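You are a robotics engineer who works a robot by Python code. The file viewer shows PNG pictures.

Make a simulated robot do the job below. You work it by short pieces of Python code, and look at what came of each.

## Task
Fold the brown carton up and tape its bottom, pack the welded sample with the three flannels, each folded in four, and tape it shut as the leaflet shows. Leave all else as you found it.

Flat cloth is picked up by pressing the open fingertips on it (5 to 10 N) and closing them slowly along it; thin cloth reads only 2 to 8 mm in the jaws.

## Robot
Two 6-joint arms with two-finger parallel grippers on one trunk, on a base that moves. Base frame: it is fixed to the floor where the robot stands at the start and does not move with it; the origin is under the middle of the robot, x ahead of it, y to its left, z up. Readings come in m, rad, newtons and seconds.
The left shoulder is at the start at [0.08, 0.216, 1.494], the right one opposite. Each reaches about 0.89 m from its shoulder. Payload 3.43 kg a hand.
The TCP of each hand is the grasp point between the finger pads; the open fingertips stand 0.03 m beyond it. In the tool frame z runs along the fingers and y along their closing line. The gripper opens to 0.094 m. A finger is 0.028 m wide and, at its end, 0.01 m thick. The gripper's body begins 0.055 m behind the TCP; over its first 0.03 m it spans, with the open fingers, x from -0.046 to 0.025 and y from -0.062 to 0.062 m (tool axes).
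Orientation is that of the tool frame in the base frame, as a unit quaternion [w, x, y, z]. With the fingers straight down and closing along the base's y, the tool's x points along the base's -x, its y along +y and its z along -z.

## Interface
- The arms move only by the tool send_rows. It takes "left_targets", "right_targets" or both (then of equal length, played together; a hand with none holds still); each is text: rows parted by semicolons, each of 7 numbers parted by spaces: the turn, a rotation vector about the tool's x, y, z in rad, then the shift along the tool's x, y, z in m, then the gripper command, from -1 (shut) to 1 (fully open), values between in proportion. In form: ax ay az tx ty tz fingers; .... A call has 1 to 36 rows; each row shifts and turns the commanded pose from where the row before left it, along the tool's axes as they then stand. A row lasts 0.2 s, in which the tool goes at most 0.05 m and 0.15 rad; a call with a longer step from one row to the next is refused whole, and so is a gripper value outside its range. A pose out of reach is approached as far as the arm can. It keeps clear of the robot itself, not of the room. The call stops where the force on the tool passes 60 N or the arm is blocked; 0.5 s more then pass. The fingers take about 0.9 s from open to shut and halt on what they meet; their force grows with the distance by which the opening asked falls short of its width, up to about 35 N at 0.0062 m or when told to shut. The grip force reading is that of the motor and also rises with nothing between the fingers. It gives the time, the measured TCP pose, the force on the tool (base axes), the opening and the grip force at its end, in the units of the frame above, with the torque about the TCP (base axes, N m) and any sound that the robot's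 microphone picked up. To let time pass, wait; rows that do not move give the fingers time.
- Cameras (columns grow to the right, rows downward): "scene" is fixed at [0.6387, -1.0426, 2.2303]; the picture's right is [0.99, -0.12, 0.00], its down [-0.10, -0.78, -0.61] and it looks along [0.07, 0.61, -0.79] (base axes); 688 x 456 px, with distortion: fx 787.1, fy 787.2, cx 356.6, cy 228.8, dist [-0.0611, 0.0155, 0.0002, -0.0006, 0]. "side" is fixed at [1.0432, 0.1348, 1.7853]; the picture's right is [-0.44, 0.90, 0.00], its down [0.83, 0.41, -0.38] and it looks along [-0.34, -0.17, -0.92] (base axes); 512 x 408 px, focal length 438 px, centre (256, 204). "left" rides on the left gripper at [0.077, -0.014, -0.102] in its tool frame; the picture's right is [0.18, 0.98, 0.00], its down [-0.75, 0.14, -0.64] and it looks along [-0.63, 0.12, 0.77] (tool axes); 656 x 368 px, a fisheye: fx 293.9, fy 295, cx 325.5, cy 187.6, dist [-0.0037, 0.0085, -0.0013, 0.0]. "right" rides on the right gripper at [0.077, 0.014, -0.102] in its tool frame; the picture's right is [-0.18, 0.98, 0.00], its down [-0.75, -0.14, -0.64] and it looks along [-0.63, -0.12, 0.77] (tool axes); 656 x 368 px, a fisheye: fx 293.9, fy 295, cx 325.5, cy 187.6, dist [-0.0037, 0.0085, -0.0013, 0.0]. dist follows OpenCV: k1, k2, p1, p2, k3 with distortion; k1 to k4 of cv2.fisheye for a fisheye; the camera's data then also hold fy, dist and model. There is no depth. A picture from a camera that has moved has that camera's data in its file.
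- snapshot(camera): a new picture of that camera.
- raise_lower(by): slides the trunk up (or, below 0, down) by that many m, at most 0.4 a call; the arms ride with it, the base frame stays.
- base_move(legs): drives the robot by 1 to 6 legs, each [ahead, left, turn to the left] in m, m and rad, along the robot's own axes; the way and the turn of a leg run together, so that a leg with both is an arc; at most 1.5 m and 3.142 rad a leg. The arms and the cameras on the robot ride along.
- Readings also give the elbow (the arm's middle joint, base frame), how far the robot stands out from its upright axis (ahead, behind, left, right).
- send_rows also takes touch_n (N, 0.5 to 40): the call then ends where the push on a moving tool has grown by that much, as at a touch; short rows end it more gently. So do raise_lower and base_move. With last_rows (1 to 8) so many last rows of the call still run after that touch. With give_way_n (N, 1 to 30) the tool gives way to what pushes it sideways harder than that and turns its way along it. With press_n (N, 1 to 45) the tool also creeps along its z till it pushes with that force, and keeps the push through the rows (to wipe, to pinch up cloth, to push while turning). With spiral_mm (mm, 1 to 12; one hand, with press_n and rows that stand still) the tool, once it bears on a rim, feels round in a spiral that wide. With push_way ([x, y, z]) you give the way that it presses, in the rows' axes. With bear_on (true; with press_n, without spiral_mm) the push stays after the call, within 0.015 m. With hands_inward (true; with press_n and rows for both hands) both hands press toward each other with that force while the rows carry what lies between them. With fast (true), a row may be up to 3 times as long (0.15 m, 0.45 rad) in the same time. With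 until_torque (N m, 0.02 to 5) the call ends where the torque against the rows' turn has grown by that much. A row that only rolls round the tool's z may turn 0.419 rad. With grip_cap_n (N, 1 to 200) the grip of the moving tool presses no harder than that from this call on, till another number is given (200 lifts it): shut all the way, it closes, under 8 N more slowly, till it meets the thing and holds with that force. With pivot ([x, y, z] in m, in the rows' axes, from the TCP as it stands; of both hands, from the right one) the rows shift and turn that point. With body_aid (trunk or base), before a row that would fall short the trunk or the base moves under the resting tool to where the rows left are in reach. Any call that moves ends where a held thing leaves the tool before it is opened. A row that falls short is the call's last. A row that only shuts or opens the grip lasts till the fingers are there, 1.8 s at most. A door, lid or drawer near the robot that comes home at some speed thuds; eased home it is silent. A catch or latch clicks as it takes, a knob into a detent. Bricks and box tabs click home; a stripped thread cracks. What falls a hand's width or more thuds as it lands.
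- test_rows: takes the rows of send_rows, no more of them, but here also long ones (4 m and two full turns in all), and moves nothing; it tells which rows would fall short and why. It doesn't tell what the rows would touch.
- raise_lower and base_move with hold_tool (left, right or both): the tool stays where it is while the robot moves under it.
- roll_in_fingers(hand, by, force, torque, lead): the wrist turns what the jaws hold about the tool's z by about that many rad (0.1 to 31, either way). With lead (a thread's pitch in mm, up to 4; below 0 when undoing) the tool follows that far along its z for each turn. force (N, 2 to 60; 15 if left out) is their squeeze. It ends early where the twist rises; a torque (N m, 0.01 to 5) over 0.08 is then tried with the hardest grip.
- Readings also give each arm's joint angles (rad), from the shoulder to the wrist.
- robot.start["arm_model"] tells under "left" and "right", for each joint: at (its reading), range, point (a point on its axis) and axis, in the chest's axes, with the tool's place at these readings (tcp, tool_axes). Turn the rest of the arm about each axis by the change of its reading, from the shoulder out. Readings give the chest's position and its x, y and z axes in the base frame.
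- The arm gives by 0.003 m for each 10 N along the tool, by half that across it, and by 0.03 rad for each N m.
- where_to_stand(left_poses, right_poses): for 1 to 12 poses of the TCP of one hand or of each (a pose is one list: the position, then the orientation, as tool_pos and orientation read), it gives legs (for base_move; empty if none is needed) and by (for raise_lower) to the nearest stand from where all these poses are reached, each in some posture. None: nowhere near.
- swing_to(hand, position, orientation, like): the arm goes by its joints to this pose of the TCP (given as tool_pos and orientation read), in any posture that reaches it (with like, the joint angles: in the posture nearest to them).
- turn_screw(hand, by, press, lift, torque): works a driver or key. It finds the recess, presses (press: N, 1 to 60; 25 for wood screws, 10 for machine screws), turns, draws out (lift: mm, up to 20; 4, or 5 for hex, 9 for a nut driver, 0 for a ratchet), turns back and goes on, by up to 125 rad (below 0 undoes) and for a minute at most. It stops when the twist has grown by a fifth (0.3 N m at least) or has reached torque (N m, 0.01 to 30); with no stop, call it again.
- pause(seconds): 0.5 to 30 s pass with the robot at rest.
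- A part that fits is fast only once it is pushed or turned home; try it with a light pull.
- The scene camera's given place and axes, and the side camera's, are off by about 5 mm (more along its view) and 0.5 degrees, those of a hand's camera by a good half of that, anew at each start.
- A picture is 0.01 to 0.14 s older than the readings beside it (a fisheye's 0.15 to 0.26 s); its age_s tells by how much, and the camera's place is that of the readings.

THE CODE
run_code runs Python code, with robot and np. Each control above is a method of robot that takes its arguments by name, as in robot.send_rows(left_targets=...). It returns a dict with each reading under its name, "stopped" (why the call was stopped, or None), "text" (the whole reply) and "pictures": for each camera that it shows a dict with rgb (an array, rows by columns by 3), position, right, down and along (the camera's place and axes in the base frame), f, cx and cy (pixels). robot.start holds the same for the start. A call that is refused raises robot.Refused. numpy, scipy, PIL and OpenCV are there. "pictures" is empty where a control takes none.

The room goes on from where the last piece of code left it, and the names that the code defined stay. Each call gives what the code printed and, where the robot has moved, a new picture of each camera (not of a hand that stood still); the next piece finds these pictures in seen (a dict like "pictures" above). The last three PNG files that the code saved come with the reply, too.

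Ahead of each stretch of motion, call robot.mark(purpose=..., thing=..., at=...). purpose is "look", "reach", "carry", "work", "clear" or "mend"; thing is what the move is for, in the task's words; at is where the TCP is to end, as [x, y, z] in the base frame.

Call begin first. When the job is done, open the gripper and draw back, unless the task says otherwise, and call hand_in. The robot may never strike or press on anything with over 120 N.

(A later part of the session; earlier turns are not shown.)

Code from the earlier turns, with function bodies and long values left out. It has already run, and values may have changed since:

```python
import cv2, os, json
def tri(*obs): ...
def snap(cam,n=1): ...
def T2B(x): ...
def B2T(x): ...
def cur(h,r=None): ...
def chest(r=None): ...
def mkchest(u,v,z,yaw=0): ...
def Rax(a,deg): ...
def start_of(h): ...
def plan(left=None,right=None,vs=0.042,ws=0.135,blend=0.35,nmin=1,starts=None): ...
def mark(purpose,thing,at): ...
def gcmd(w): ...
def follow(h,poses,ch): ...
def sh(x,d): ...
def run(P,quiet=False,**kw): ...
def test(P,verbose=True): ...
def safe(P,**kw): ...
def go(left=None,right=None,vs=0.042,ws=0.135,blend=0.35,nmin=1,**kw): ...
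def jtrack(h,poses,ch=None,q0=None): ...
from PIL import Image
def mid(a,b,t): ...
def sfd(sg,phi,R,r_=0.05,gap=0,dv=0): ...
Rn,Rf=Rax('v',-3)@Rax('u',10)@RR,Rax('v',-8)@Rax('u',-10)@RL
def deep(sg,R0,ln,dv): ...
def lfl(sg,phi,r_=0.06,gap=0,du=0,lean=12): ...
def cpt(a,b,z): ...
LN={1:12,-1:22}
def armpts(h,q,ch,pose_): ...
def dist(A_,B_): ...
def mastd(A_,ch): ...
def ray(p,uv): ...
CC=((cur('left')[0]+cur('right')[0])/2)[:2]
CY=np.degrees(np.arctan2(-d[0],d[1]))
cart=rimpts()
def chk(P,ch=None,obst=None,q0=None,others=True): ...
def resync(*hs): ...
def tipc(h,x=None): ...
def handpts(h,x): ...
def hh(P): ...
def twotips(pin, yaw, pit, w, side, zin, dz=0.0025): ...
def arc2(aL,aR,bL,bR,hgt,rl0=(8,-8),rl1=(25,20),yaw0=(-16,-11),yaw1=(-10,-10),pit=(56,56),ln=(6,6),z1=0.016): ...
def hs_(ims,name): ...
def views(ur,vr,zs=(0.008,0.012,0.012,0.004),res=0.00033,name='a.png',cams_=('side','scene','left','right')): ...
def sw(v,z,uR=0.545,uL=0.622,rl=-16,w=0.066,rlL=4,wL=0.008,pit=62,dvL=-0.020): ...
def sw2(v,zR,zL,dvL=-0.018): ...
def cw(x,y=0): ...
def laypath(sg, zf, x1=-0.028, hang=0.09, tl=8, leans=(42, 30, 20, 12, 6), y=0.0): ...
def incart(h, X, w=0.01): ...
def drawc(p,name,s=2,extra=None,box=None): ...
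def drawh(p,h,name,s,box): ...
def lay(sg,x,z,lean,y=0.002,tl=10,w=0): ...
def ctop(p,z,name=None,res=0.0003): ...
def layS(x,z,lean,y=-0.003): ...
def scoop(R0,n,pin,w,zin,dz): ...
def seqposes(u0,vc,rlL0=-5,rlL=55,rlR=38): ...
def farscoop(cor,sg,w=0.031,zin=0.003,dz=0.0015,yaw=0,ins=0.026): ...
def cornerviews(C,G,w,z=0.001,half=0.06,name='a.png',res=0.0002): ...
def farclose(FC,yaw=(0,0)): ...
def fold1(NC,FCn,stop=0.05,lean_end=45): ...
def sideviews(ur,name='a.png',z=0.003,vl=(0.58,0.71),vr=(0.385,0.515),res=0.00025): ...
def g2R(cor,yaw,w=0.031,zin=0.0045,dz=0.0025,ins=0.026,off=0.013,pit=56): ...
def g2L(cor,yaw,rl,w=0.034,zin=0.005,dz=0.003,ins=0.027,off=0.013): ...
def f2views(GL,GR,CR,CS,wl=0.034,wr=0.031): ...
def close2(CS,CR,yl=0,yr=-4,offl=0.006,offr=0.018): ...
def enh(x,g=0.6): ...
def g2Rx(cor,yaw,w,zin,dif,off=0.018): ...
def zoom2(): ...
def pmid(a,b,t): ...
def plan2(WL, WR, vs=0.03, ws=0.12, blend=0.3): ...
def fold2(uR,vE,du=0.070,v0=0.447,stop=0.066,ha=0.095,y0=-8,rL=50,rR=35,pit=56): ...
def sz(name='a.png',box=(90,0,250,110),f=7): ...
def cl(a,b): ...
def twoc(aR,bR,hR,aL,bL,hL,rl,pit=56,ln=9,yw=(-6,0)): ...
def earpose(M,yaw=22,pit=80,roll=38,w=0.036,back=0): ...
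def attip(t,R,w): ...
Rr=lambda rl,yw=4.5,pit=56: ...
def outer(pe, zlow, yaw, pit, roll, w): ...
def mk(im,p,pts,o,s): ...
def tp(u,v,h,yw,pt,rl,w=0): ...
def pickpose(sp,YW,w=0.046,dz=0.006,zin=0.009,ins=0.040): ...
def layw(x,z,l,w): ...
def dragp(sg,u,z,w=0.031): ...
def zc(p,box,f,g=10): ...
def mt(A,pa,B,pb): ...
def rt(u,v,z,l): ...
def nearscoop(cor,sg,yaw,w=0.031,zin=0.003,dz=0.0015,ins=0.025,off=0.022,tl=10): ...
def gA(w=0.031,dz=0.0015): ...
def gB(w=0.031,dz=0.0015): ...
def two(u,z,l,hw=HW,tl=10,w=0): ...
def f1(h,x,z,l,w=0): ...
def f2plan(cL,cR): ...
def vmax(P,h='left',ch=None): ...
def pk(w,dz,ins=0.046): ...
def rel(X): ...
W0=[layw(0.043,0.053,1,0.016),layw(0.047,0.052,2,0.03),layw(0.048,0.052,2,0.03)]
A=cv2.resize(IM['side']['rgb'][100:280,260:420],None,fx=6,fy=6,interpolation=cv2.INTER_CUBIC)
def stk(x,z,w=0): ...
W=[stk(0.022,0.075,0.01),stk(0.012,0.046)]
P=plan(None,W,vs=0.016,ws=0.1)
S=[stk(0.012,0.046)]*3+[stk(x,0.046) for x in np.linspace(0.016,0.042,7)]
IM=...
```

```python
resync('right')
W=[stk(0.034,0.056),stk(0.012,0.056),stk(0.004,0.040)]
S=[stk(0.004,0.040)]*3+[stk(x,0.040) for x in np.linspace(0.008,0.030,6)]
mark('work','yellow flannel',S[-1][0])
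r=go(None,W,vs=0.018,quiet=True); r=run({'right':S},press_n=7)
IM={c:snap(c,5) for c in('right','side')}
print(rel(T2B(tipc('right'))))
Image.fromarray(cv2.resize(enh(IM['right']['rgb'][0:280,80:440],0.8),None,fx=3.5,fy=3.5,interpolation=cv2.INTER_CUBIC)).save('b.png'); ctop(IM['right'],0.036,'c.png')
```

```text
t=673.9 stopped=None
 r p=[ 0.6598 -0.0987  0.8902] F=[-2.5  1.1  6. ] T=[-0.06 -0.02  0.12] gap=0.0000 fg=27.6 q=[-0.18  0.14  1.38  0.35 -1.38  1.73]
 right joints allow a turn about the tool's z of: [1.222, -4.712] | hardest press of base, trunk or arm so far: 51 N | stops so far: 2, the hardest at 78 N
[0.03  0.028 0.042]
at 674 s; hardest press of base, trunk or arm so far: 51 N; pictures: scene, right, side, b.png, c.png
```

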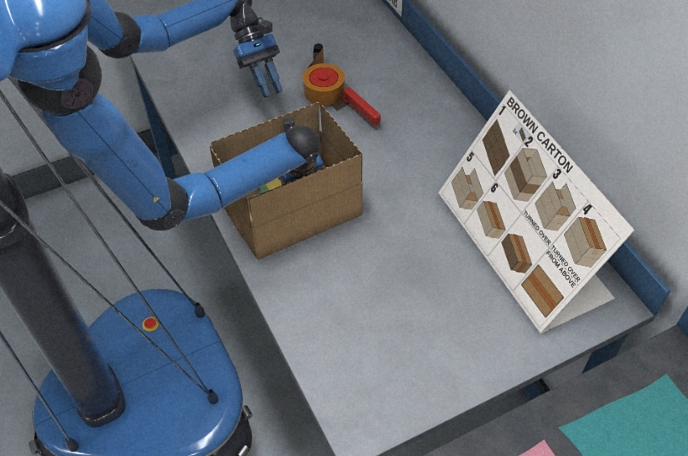

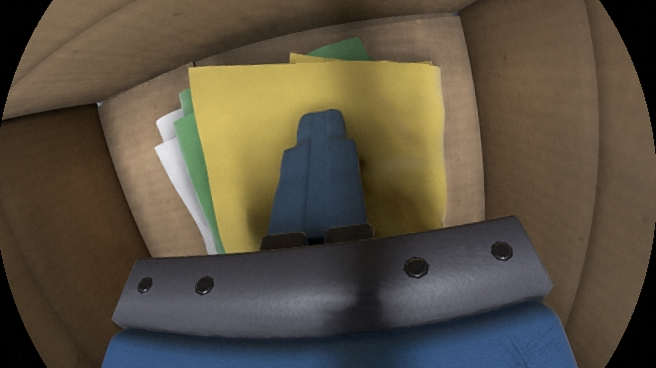

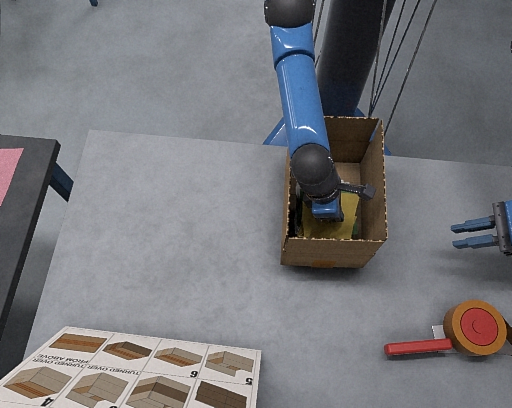

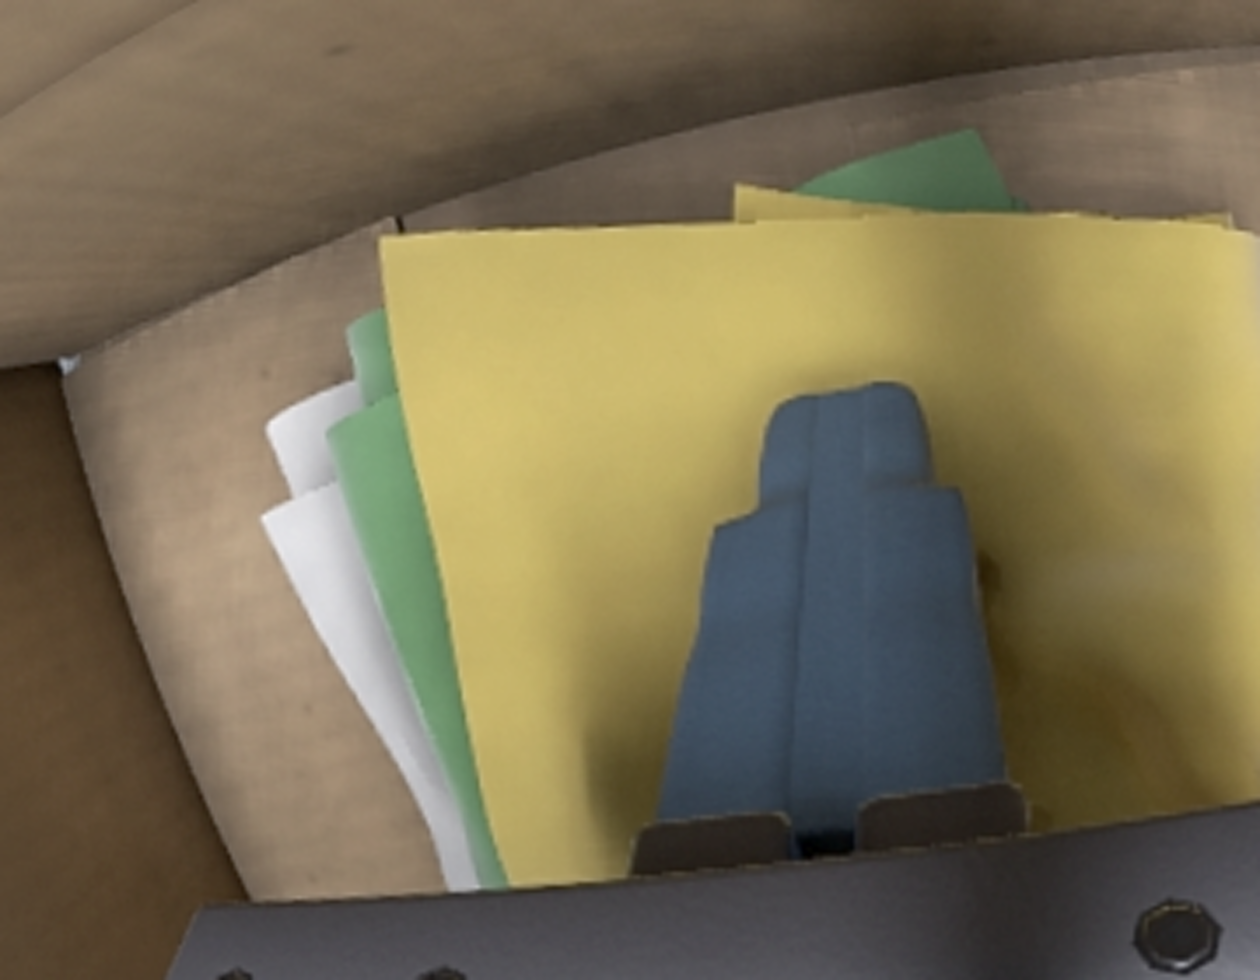

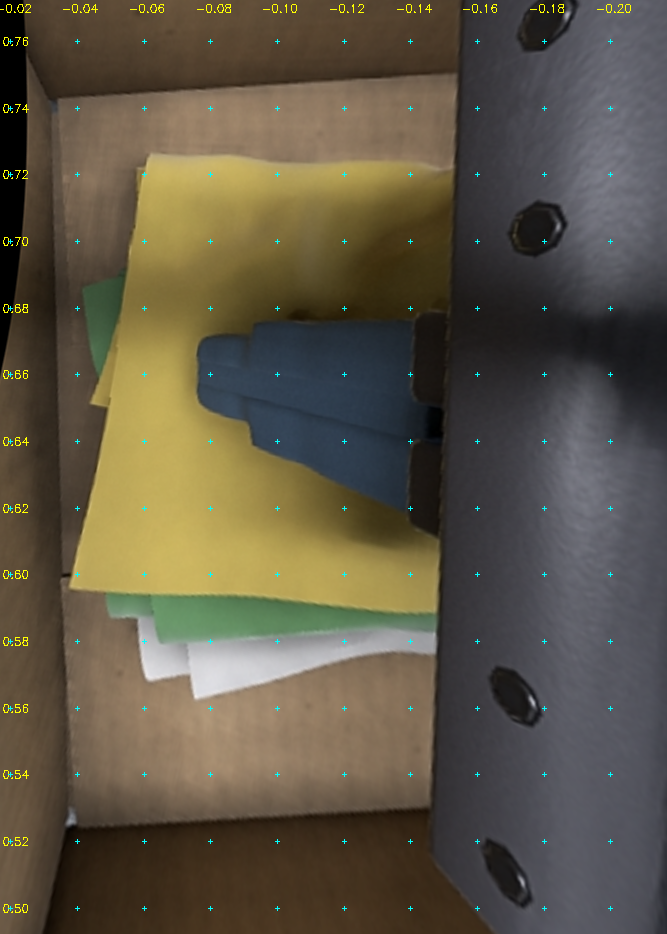

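```python
resync('right'); c0=cur('right')
dx=Rax('z',CY)@np.array([1,0,0.])
S=[(c0[0]-dx*d,c0[1],-1) for d in(0.003,0.007,0.012,0.017,0.021,0.025,0.025)]
mark('mend','yellow flannel',S[-1][0])
r=run({'right':S},press_n=7,quiet=True)
c1=cur('right')
W=[(c1[0]+[0,-0.004,0.025],c1[1],-1),lay(-1,0.008,0.13,9,y=-0.004,tl=12),lay(-1,0.02,0.25,26,y=-0.001)]
P=plan(None,W,vs=0.03); print(incart('right',P['right'],0.004))
mark('clear','yellow flannel',W[-1][0])
r=safe(P)
IM={c:snap(c,5) for c in('right','side')}
A=cv2.resize(IM['side']['rgb'][100:280,260:420],None,fx=6,fy=6,interpolation=cv2.INTER_CUBIC)
Image.fromarray(A).save('a.png'); drawc(IM['right'],'b.png'); ctop(IM['right'],0.036,'c.png')
```

```text
[0.065 0.059 0.015 0.005]
t=677.8 stopped=None
 r p=[ 0.6392 -0.1201  1.0991] F=[-1.2  0.2 -1.1] T=[ 0.05 -0.2   0.04] gap=0.0000 fg=27.6 q=[-0.31 -0.01  2.2   0.01 -1.72  1.93] dev=[-0.1  0.4 -3.6] 0.009
 right joints allow a turn about the tool's z of: [1.047, -4.887] | hardest press of base, trunk or arm so far: 51 N | stops so far: 2, the hardest at 78 N
at 678 s; hardest press of base, trunk or arm so far: 51 N; pictures: scene, right, side, a.png, b.png, c.png
```

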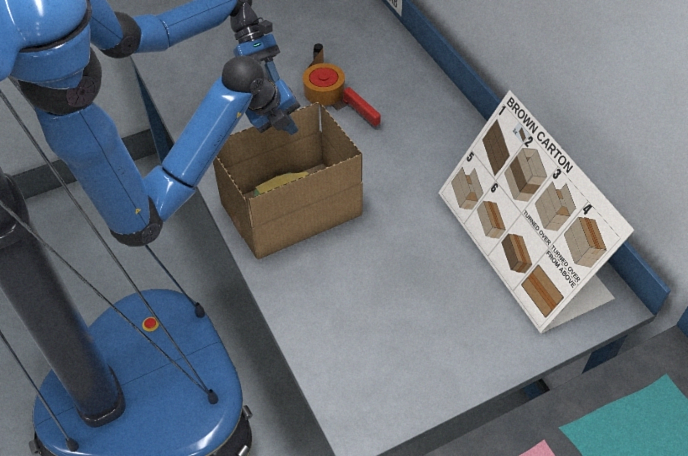

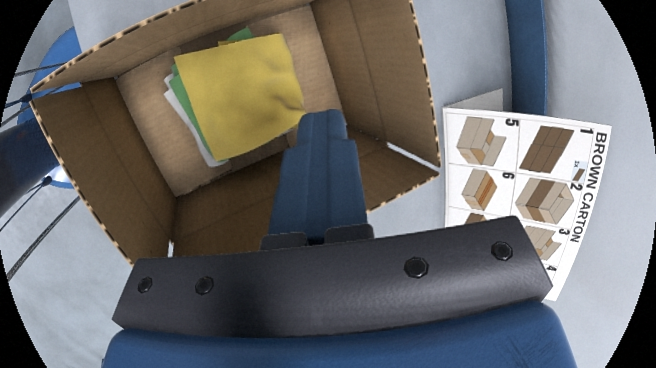

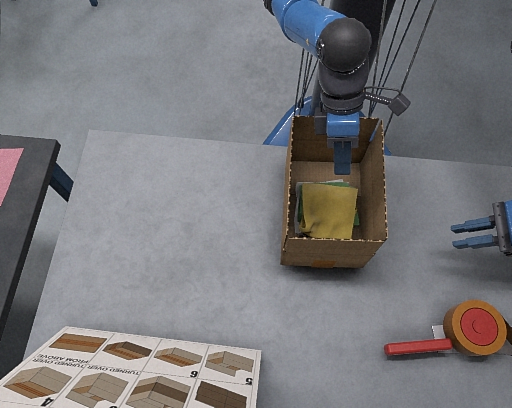

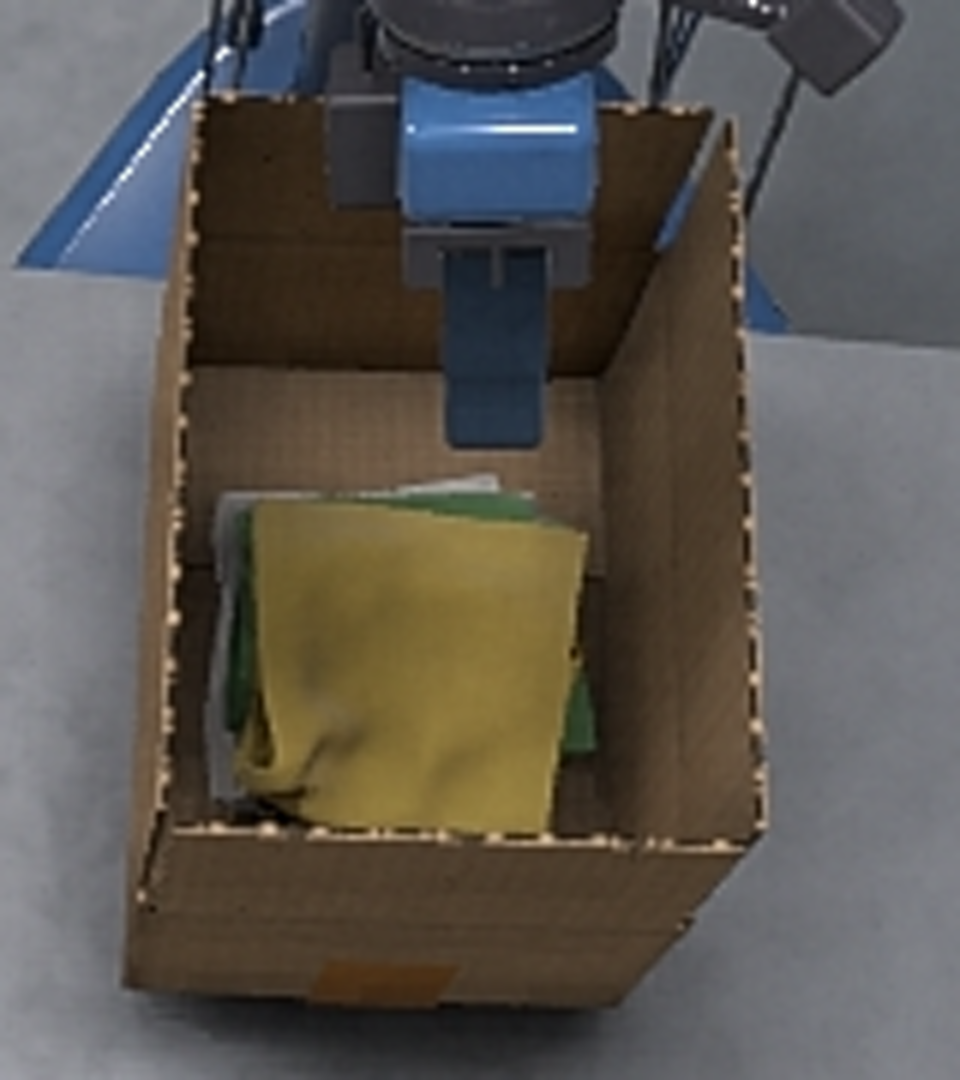

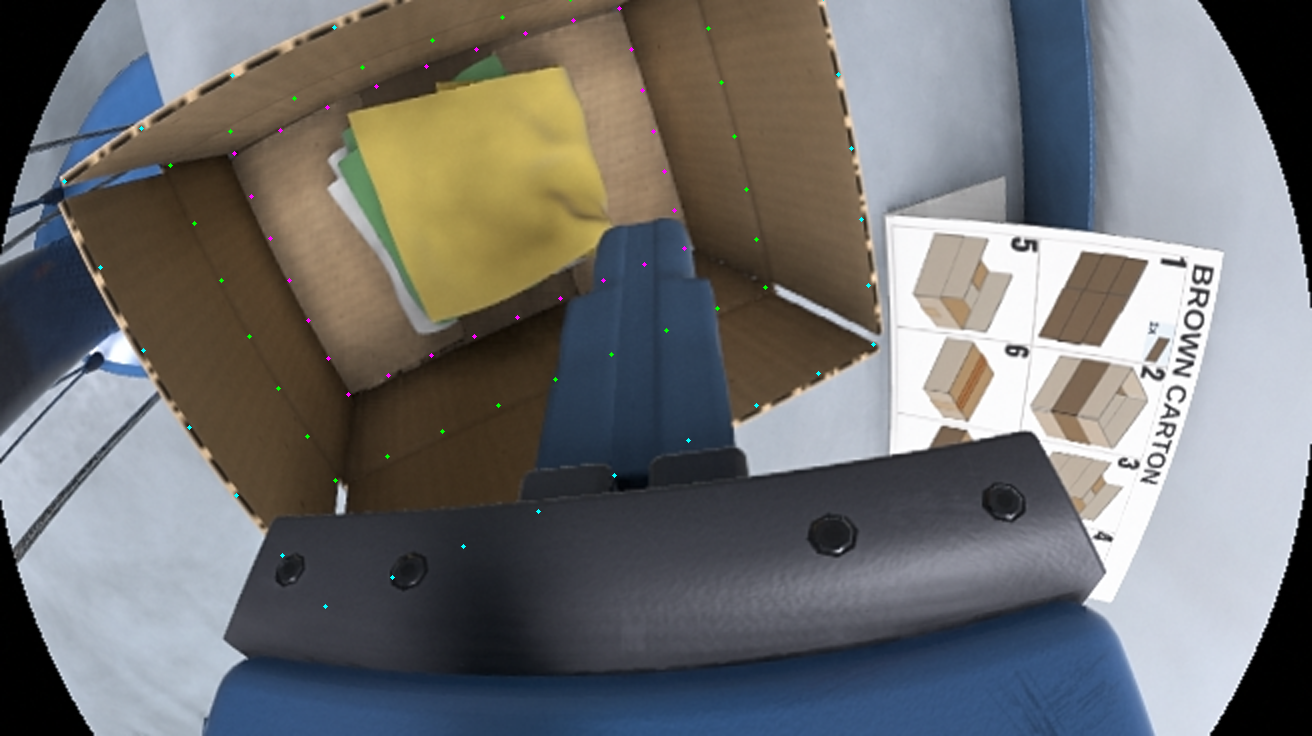

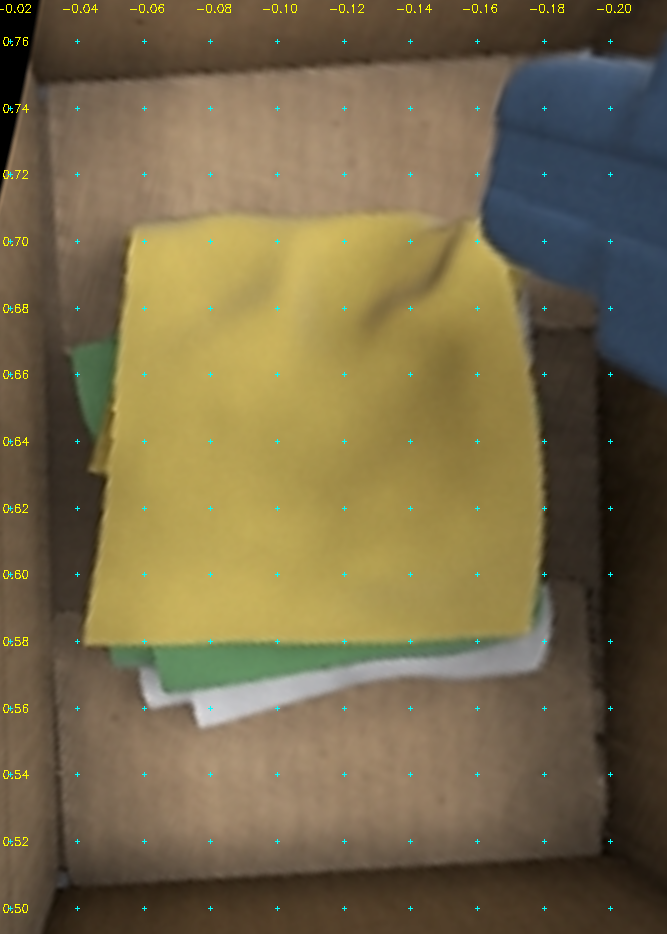

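```python
pr=IM['right']; sd=IM['side']; ps=snap('scene',6)
X,e=tri((pr,(281.5,34)),(sd,(260+548/6,100+832/6))); print('yellow far-left corner',rel(X),e)
# hinge height from the far end wall seen by the side camera and the near wall seen by the right camera
def wallz(p,uv,ax,val):
    o=Rax('z',-CY)@(B2T(np.array(p['position']))-[*CC[:2],0]); d=Rax('z',-CY)@B2T(ray(p,uv)); t=(val-o[ax])/d[ax]; return (o+t*d).round(4)
print('near hinge',wallz(pr,(124.5,168),0,-0.128),'far hinge',wallz(pr,(367,68),0,0.128),'right hinge',wallz(pr,(221,215.5),1,-0.087))
zh=0.9315; zl=0.9345
def flapang(h,sg,x,w=0.0):
    A=(handpts(h,x[:2]+(gcmd(w),))-[*CC[:2],0])@Rax('z',CY); A=A[np.abs(A[:,1])<0.09]
    a=0.13-sg*A[:,0]; b=A[:,2]-zh; m=np.hypot(a,b)<0.092
    if not m.any(): return None
    an=np.degrees(np.arctan2(a[m],b[m])); an=np.where(an<-100,an+360,an); return round(float(an.max()+2),0)
def sidecl(h,X):
    o=[]
    for x in X:
        A=(handpts(h,x[:2]+(-1,))-[*CC[:2],0])@Rax('z',CY); A=A[(A[:,2]<1.026)&(np.abs(A[:,0])<0.137)]
        if len(A): o.append([0.087-A[:,1].max(),0.087+A[:,1].min()])
    return np.min(o,0).round(3)
def shortpath(sg,R0,ln,dv):
    f=lambda phi,k,r_,gap=0: sfd(sg,phi,Rax('v',-ln*k)@R0,r_,gap,dv)
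    return [f(0,1,0.066,0.016),f(20,1,0.062),f(45,0.95,0.056),f(75,0.75,0.05)]+deep(sg,R0,ln,dv)
SL=shortpath(1,Rf,0,-0.002); SR=shortpath(-1,Rn,30,0.005)
print([flapang('left',1,x) for x in SL],[flapang('right',-1,x) for x in SR],sidecl('left',SL),sidecl('right',SR),hh({'left':SL,'right':SR}))
LL=[lfl(1,a,0.062,lean=LN[1]) for a in(0,30,60,88)]; LR=[lfl(-1,a,0.062,lean=LN[-1]) for a in(0,30,60,88)]
def ev(ch,PL,PR):
    ml,Ql=follow('left',[x[:2] for x in PL],ch)
    if ml<0: return None
    mr,Qr=follow('right',[x[:2] for x in PR],ch)
    if mr<0: return None
    c1=c2=9
    for a,qa,b,qb in zip(PL,Ql,PR,Qr):
        A_=armpts('left',qa,ch,a); B_=armpts('right',qb,ch,b); c1=min(c1,dist(A_,B_)); c2=min(c2,mastd(A_,ch),mastd(B_,ch))
    return ml,mr,c1,c2
res=[]
for bu in np.arange(0.0,0.18,0.03):
  for bv in(-0.16,-0.12,-0.08,-0.04,0.0,0.04):
    for yaw in(-20,-12,-5,1.5):
      for z in(1.34,1.39,1.44,1.49):
        e=ev(mkchest(bu,bv,z,np.radians(yaw)),SL+LL,SR+LR)
        if e: res.append((min(e[0],e[1],e[2]*5,e[3]*5),*e,bu,bv,yaw,z))
res.sort(reverse=True)
for x in res[:10]: print(np.round(x,3))
print('square:'); 
for x in [x for x in res if x[7]==1.5][:8]: print(np.round(x,3))
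```

```text
yellow far-left corner [0.074 0.059 0.036] [0.0018, 0.0018]
near hinge [-0.128  -0.0006  0.9336] far hinge [0.128  0.     0.9344] right hinge [-0.0637 -0.087   0.935 ]
[-2.0, 24.0, 44.0, 73.0, 98.0, 118.0, 138.0, 151.0, 163.0] [-12.0, 19.0, 43.0, 73.0, 98.0, 118.0, 139.0, 151.0, 169.0] [0.004 0.012] [0.01  0.007] [0.231 0.155 0.115 0.069 0.047 0.034 0.032 0.045 0.065]
[  0.055   0.439   0.292   0.011   0.069   0.15    0.    -12.      1.49 ]
[  0.055   0.434   0.509   0.011   0.063   0.09   -0.04  -20.      1.49 ]
[ 0.055  0.425  0.345  0.011  0.051  0.15  -0.12   1.5    1.49 ]
[  0.055   0.424   0.41    0.011   0.068   0.12    0.    -20.      1.49 ]
[  0.055   0.423   0.331   0.011   0.061   0.15    0.04  -20.      1.49 ]
[  0.055   0.415   0.378   0.011   0.069   0.12   -0.04  -12.      1.49 ]
[ 0.055  0.411  0.431  0.011  0.056  0.12  -0.12  -5.     1.49 ]
[ 0.055  0.411  0.327  0.011  0.061  0.15  -0.08  -5.     1.49 ]
[  0.055   0.407   0.425   0.011   0.062   0.12   -0.08  -12.      1.49 ]
[ 0.055  0.404  0.28   0.011  0.072  0.15  -0.04  -5.     1.49 ]
square:
[ 0.055  0.425  0.345  0.011  0.051  0.15  -0.12   1.5    1.49 ]
[ 0.055  0.387  0.184  0.011  0.068  0.12  -0.08   1.5    1.44 ]
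[ 0.055  0.368  0.093  0.011  0.067  0.15  -0.04   1.5    1.44 ]
[ 0.055  0.354  0.417  0.011  0.038  0.15  -0.16   1.5    1.49 ]
[ 0.055  0.337  0.285  0.011  0.067  0.15  -0.08   1.5    1.49 ]
[ 0.055  0.328  0.246  0.011  0.061  0.12  -0.12   1.5    1.44 ]
[ 0.055  0.325  0.453  0.011  0.05   0.12  -0.16   1.5    1.49 ]
[ 0.055  0.322  0.143  0.011  0.066  0.15  -0.08   1.5    1.44 ]
at 678 s; hardest press of base, trunk or arm so far: 51 N; pictures: none, as the robot has not moved
```

```python
zh=0.932; zl=0.935
SL=shortpath(1,Rf,0,-0.002); SR=shortpath(-1,Rn,30,0.005)
LL=[lfl(1,a,0.062,lean=LN[1]) for a in(0,30,60,88)]; LR=[lfl(-1,a,0.062,lean=LN[-1]) for a in(0,30,60,88)]
HLs=sh(SL[0],(0,0,0.05)); HRs=sh(SR[0],(0,0,0.05))
PL=[HLs]+SL+[sh(LL[0],(0,0.01,0.05))]+LL; PR=[HRs]+SR+[sh(LR[0],(0,-0.01,0.05))]+LR
print('here',ev(chest(),PL,PR))
res=[]
for bu in np.arange(0.06,0.18,0.02):
  for bv in(-0.12,-0.10,-0.08,-0.06,-0.04):
    for yaw in(-10,-5,1.5):
        e=ev(mkchest(bu,bv,1.49,np.radians(yaw)),PL,PR)
        if e: res.append((min(e[0],e[1],e[3]*6),*e,bu,bv,yaw))
res.sort(reverse=True)
for x in res[:6]: print(np.round(x,3))
print('square:'); 
for x in [x for x in res if x[7]==1.5][:10]: print(np.round(x,3))
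```

```text
here (np.float64(0.34586452253070443), np.float64(0.07003307332473607), np.float64(0.010935264531533706), np.float64(0.06194030181149252))
[  0.314   0.332   0.314   0.011   0.066   0.1    -0.08  -10.   ]
[  0.298   0.298   0.344   0.011   0.062   0.1    -0.1   -10.   ]
[ 0.291  0.291  0.332  0.011  0.062  0.1   -0.12  -5.   ]
[  0.287   0.287   0.305   0.011   0.057   0.12   -0.1   -10.   ]
[  0.279   0.279   0.417   0.011   0.059   0.08   -0.12  -10.   ]
[ 0.279  0.279  0.298  0.011  0.056  0.12  -0.12  -5.   ]
square:
[ 0.234  0.234  0.245  0.011  0.063  0.12  -0.12   1.5  ]
[ 0.218  0.298  0.218  0.011  0.056  0.14  -0.12   1.5  ]
[ 0.194  0.287  0.194  0.011  0.047  0.16  -0.12   1.5  ]
[ 0.184  0.329  0.184  0.011  0.063  0.14  -0.1    1.5  ]
[ 0.178  0.178  0.212  0.011  0.07   0.12  -0.1    1.5  ]
[ 0.16   0.322  0.16   0.011  0.055  0.16  -0.1    1.5  ]
[ 0.154  0.267  0.154  0.011  0.07   0.14  -0.08   1.5  ]
[ 0.129  0.358  0.129  0.011  0.063  0.16  -0.08   1.5  ]
[ 0.127  0.199  0.127  0.011  0.072  0.14  -0.06   1.5  ]
[ 0.117  0.117  0.182  0.011  0.072  0.12  -0.08   1.5  ]
at 678 s; hardest press of base, trunk or arm so far: 51 N; pictures: none, as the robot has not moved
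```

```python
resync('right')
cL=start_of('left'); cR=start_of('right')
SR=shortpath(-1,Rn,26,0.005); HRs=sh(SR[0],(-0.004,0,0.046))
SL[0]=sfd(1,0,Rf,0.066,0.020,-0.002)
WL=[(np.array([0.775,0.10,1.015]),mid(cL[1],Rf,0.4),gcmd(0.008)),(np.array([0.805,-0.01,1.045]),mid(cL[1],Rf,0.85),-1),SL[0]]
WR=[((cR[0]+HRs[0])/2+[0,0,0.012],mid(cR[1],HRs[1],0.5),-1),HRs,SR[0]]
PA=plan(WL,WR,vs=0.034); chk(PA,chest(),cart)
PB=plan(SL[1:],SR[1:],vs=0.014,starts={h:PA[h][-1] for h in PA}); chk(PB,chest(),cart,q0={h:jtrack(h,PA[h],chest(),None)[-1] for h in PA})
print(len(PA['left']),len(PB['left']),hh(PB).min()); test(PA); test({h:PA[h][-1:]+PB[h] for h in PA})
print([flapang('left',1,x) for x in PB['left']]); print([flapang('right',-1,x) for x in PB['right']])
```

```text
left mar [1.39 1.48 0.93 2.08 0.34 0.98]  min|q6| 1.45 maxdq 0.09 Dmax 0.637 end [-0.48  0.69  0.97  0.09 -1.45  2.03] | carton 0.010@11 mast 0.085 lowest 0.1115
right mar [1.15 0.55 0.08 2.67 0.31 0.76]  min|q6| 1.26 maxdq 0.08 Dmax 0.369 end [-0.7  -0.6   2.36 -0.19 -1.26  2.25] | carton 0.019@9 mast 0.072 lowest 0.1666
arms 0.087@9 of 12 (end 0.089)
left mar [1.32 1.5  0.82 2.77 0.47 0.9 ]  min|q6| 1.18 maxdq 0.08 Dmax 0.649 end [-0.53  0.53  0.86  0.09 -1.18  2.06] | carton -0.025@14 mast 0.083 lowest 0.0518
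right mar [1.18 0.57 0.21 2.68 0.44 0.78]  min|q6| 1.27 maxdq 0.07 Dmax 0.477 end [-0.34 -0.2   1.82  0.15 -1.52  1.91] | carton -0.034@9 mast 0.073 lowest 0.0539
arms 0.019@10 of 15 (end 0.053)
12 15 0.033
TEST: every row is in reach
TEST: every row is in reach
[-1.0, 5.0, 14.0, 24.0, 33.0, 46.0, 60.0, 76.0, 91.0, 106.0, 121.0, 136.0, 148.0, 158.0, 163.0]
[-8.0, -2.0, 10.0, 22.0, 34.0, 48.0, 61.0, 74.0, 90.0, 107.0, 122.0, 135.0, 148.0, 162.0, 169.0]
at 678 s; hardest press of base, trunk or arm so far: 51 N; pictures: scene, side
```

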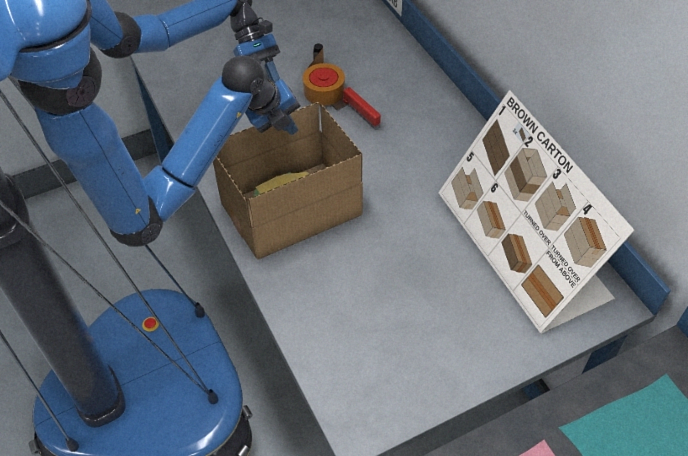

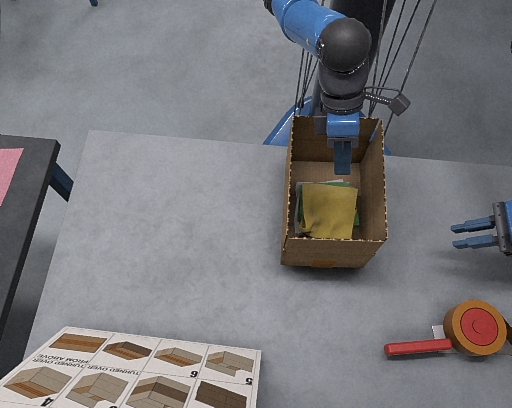

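```python
longs=np.array([np.r_[cpt(a,b,z),0.003] for a in np.linspace(-0.13,0.13,27) for b in(-0.09,0.09) for z in(1.022,1.0,0.975,0.95)])
chk(PB,chest(),longs,q0={h:jtrack(h,PA[h],chest(),None)[-1] for h in PA})
mark('reach','short flaps of the carton',PA['right'][-1][0])
r=safe(PA)
IM={c:snap(c,3) for c in('left','right','side')}
drawc(IM['left'],'a.png'); drawc(IM['right'],'b.png'); drawc(IM['side'],'c.png',4,box=(240,60,430,300))
```

```text
left mar [1.32 1.5  0.82 2.77 0.47 0.9 ]  min|q6| 1.18 maxdq 0.08 Dmax 0.649 end [-0.53  0.53  0.86  0.09 -1.18  2.06] | carton 0.002@10 mast 0.083 lowest 0.0518
right mar [1.18 0.57 0.21 2.68 0.44 0.78]  min|q6| 1.27 maxdq 0.07 Dmax 0.477 end [-0.34 -0.2   1.82  0.15 -1.52  1.91] | carton 0.002@14 mast 0.073 lowest 0.0539
arms 0.019@10 of 15 (end 0.053)
t=680.7 stopped=None
 l p=[ 0.7918 -0.1104  1.0214] F=[ 0.2  0.2 -0.7] T=[-0.05 -0.07 -0.04] gap=0.0000 fg=24.4 q=[-0.48  0.68  0.97  0.09 -1.45  2.03] dev=[-0.7 -0.4  0. ] 0.002
 r p=[ 0.4607 -0.1215  1.0173] F=[-0.9  1.4  2.1] T=[-0.15  0.03  0.04] gap=0.0000 fg=27.1 q=[-0.7  -0.59  2.36 -0.19 -1.28  2.25] dev=[-0.3 -0.3  0.5] 0.006
 left joints allow a turn about the tool's z of: [4.887, -0.873] | right joints allow a turn about the tool's z of: [0.698, -5.236] | hardest press of base, trunk or arm so far: 51 N | stops so far: 2, the hardest at 78 N
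at 681 s; hardest press of base, trunk or arm so far: 51 N; pictures: scene, right, left, side, a.png, b.png, c.png
```

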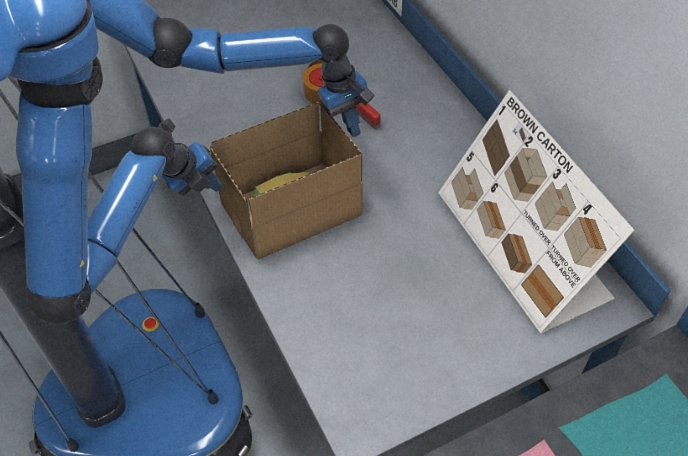

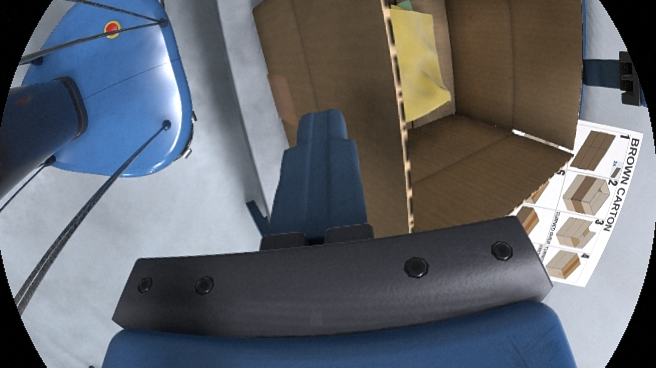

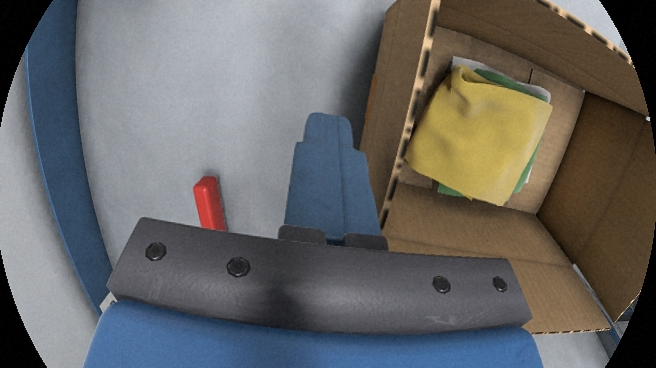

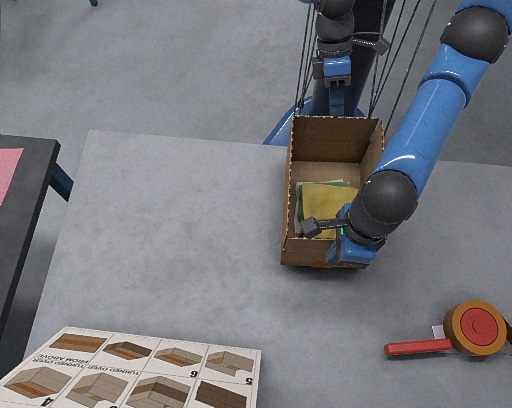

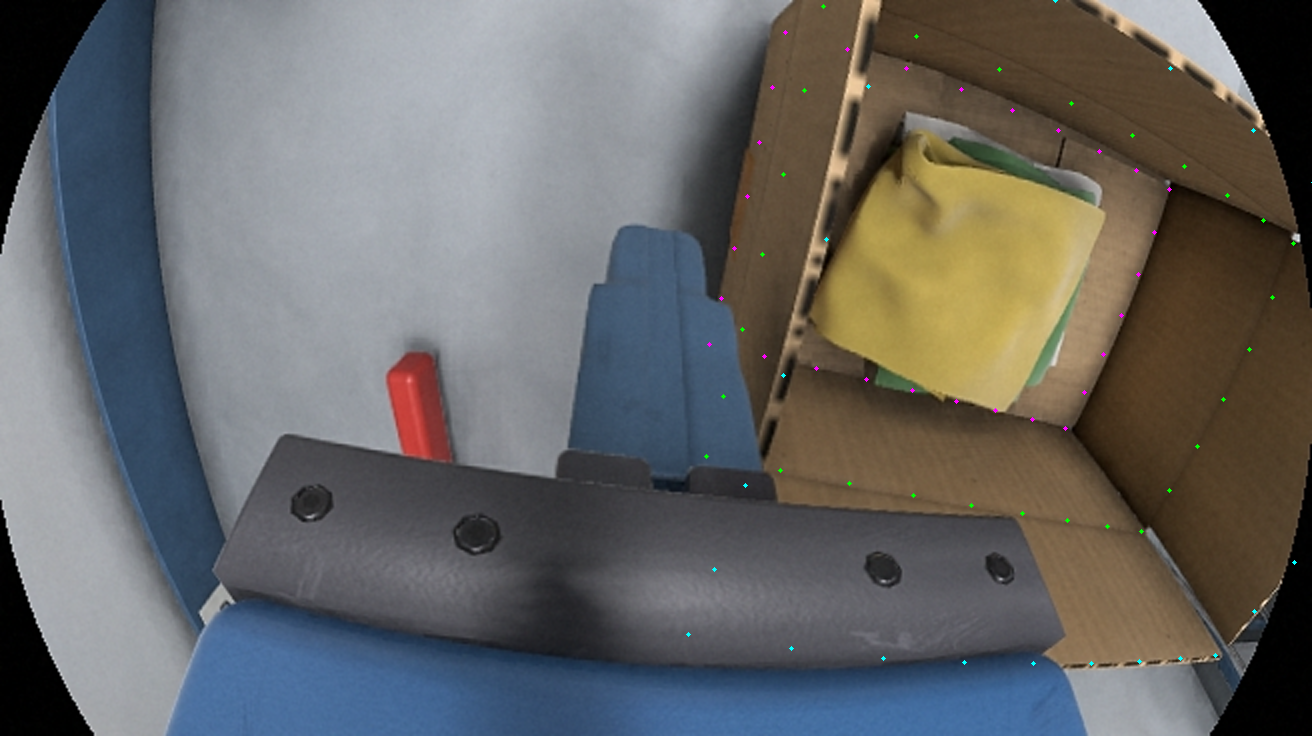

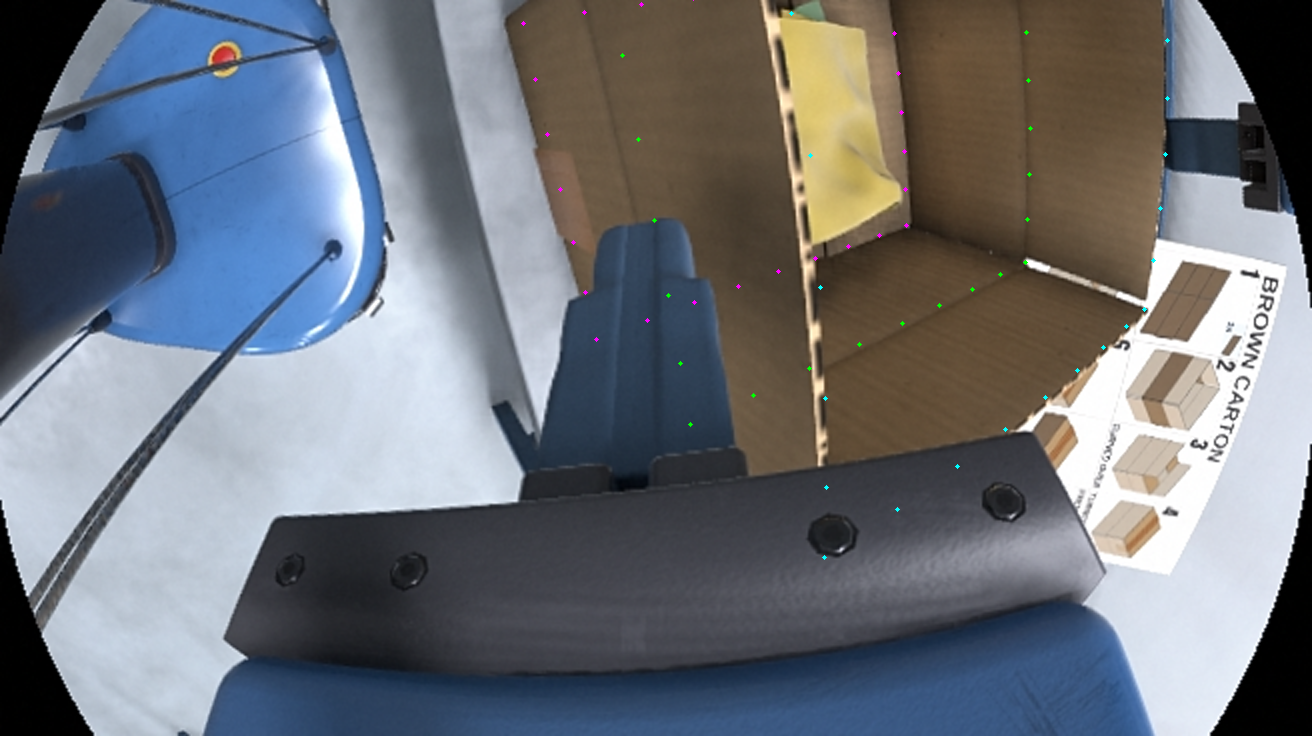

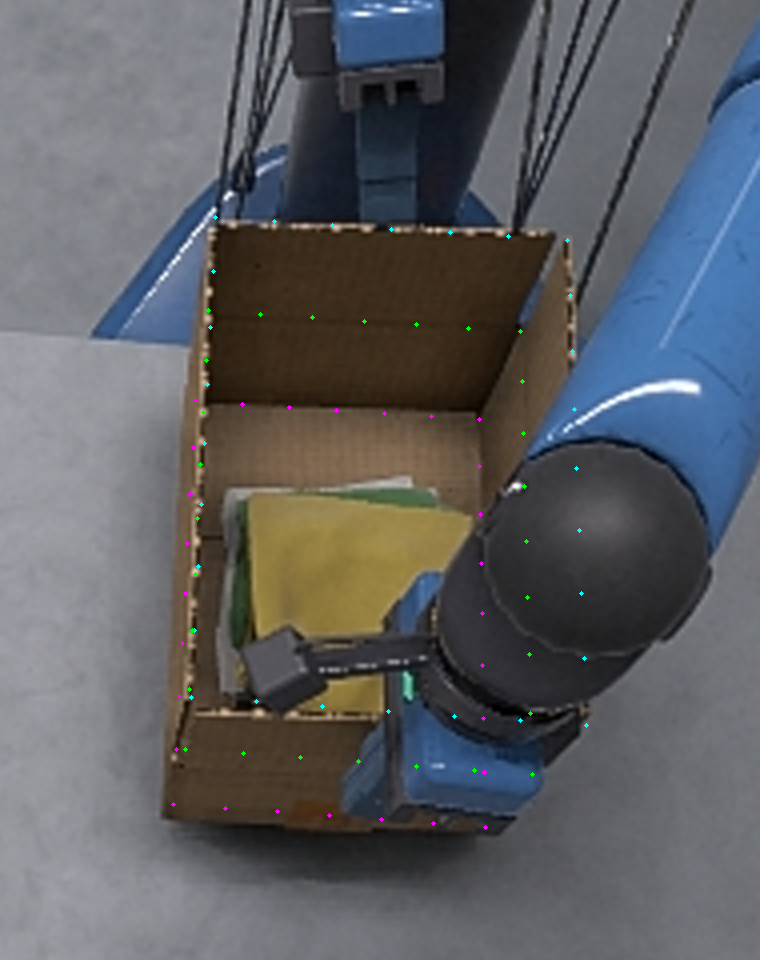

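```python
def byang(h,sg,Wp,angs):
    D=plan(**{h:Wp},vs=0.002,ws=0.02)[h]; an=np.array([flapang(h,sg,x) if flapang(h,sg,x) is not None else -20 for x in D],float); an=np.maximum.accumulate(an)
    return [D[min(int(np.searchsorted(an,a)),len(D)-1)] for a in angs]
angs=[0,6,15,26,38,51,65,80,95,110,124,137,148,157,163,164]
PB={'left':byang('left',1,SL[1:],angs),'right':byang('right',-1,SR[1:],angs)}
print([flapang('left',1,x) for x in PB['left']],[flapang('right',-1,x) for x in PB['right']],hh(PB).min())
mark('work','short flaps of the carton',PB['right'][-1][0])
r=safe(PB,touch_n=14)
IM={c:snap(c,3) for c in('left','right','side')}
drawc(IM['left'],'a.png'); drawc(IM['right'],'b.png'); drawc(IM['side'],'c.png',4,box=(240,60,430,300))
```

```text
[-0.0, 6.0, 15.0, 26.0, 38.0, 51.0, 66.0, 80.0, 95.0, 110.0, 124.0, 138.0, 149.0, 157.0, 163.0, 163.0] [1.0, 6.0, 15.0, 26.0, 39.0, 51.0, 65.0, 81.0, 96.0, 110.0, 125.0, 137.0, 149.0, 159.0, 166.0, 166.0] 0.032
t=688.9 stopped=None
 l p=[ 0.7283 -0.1119  0.9048] F=[-2.1 -2.1  3.1] T=[ 0.15 -0.1   0.29] gap=0.0000 fg=24.5 q=[-0.53  0.53  0.87  0.09 -1.19  2.06] dev=[-1.2 -0.4  1.2] 0.004
 r p=[ 0.532  -0.1203  0.9094] F=[2.5 1.1 4.6] T=[-0.29  0.17  0.08] gap=0.0000 fg=26.9 q=[-0.33 -0.2   1.83  0.15 -1.53  1.9 ] dev=[ 0.1 -0.8  2.6] 0.001
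 left joints allow a turn about the tool's z of: [5.061, -0.873] | right joints allow a turn about the tool's z of: [1.047, -4.887] | hardest press of base, trunk or arm so far: 51 N | stops so far: 2, the hardest at 78 N
at 689 s; hardest press of base, trunk or arm so far: 51 N; pictures: scene, right, left, side, a.png, b.png, c.png
```

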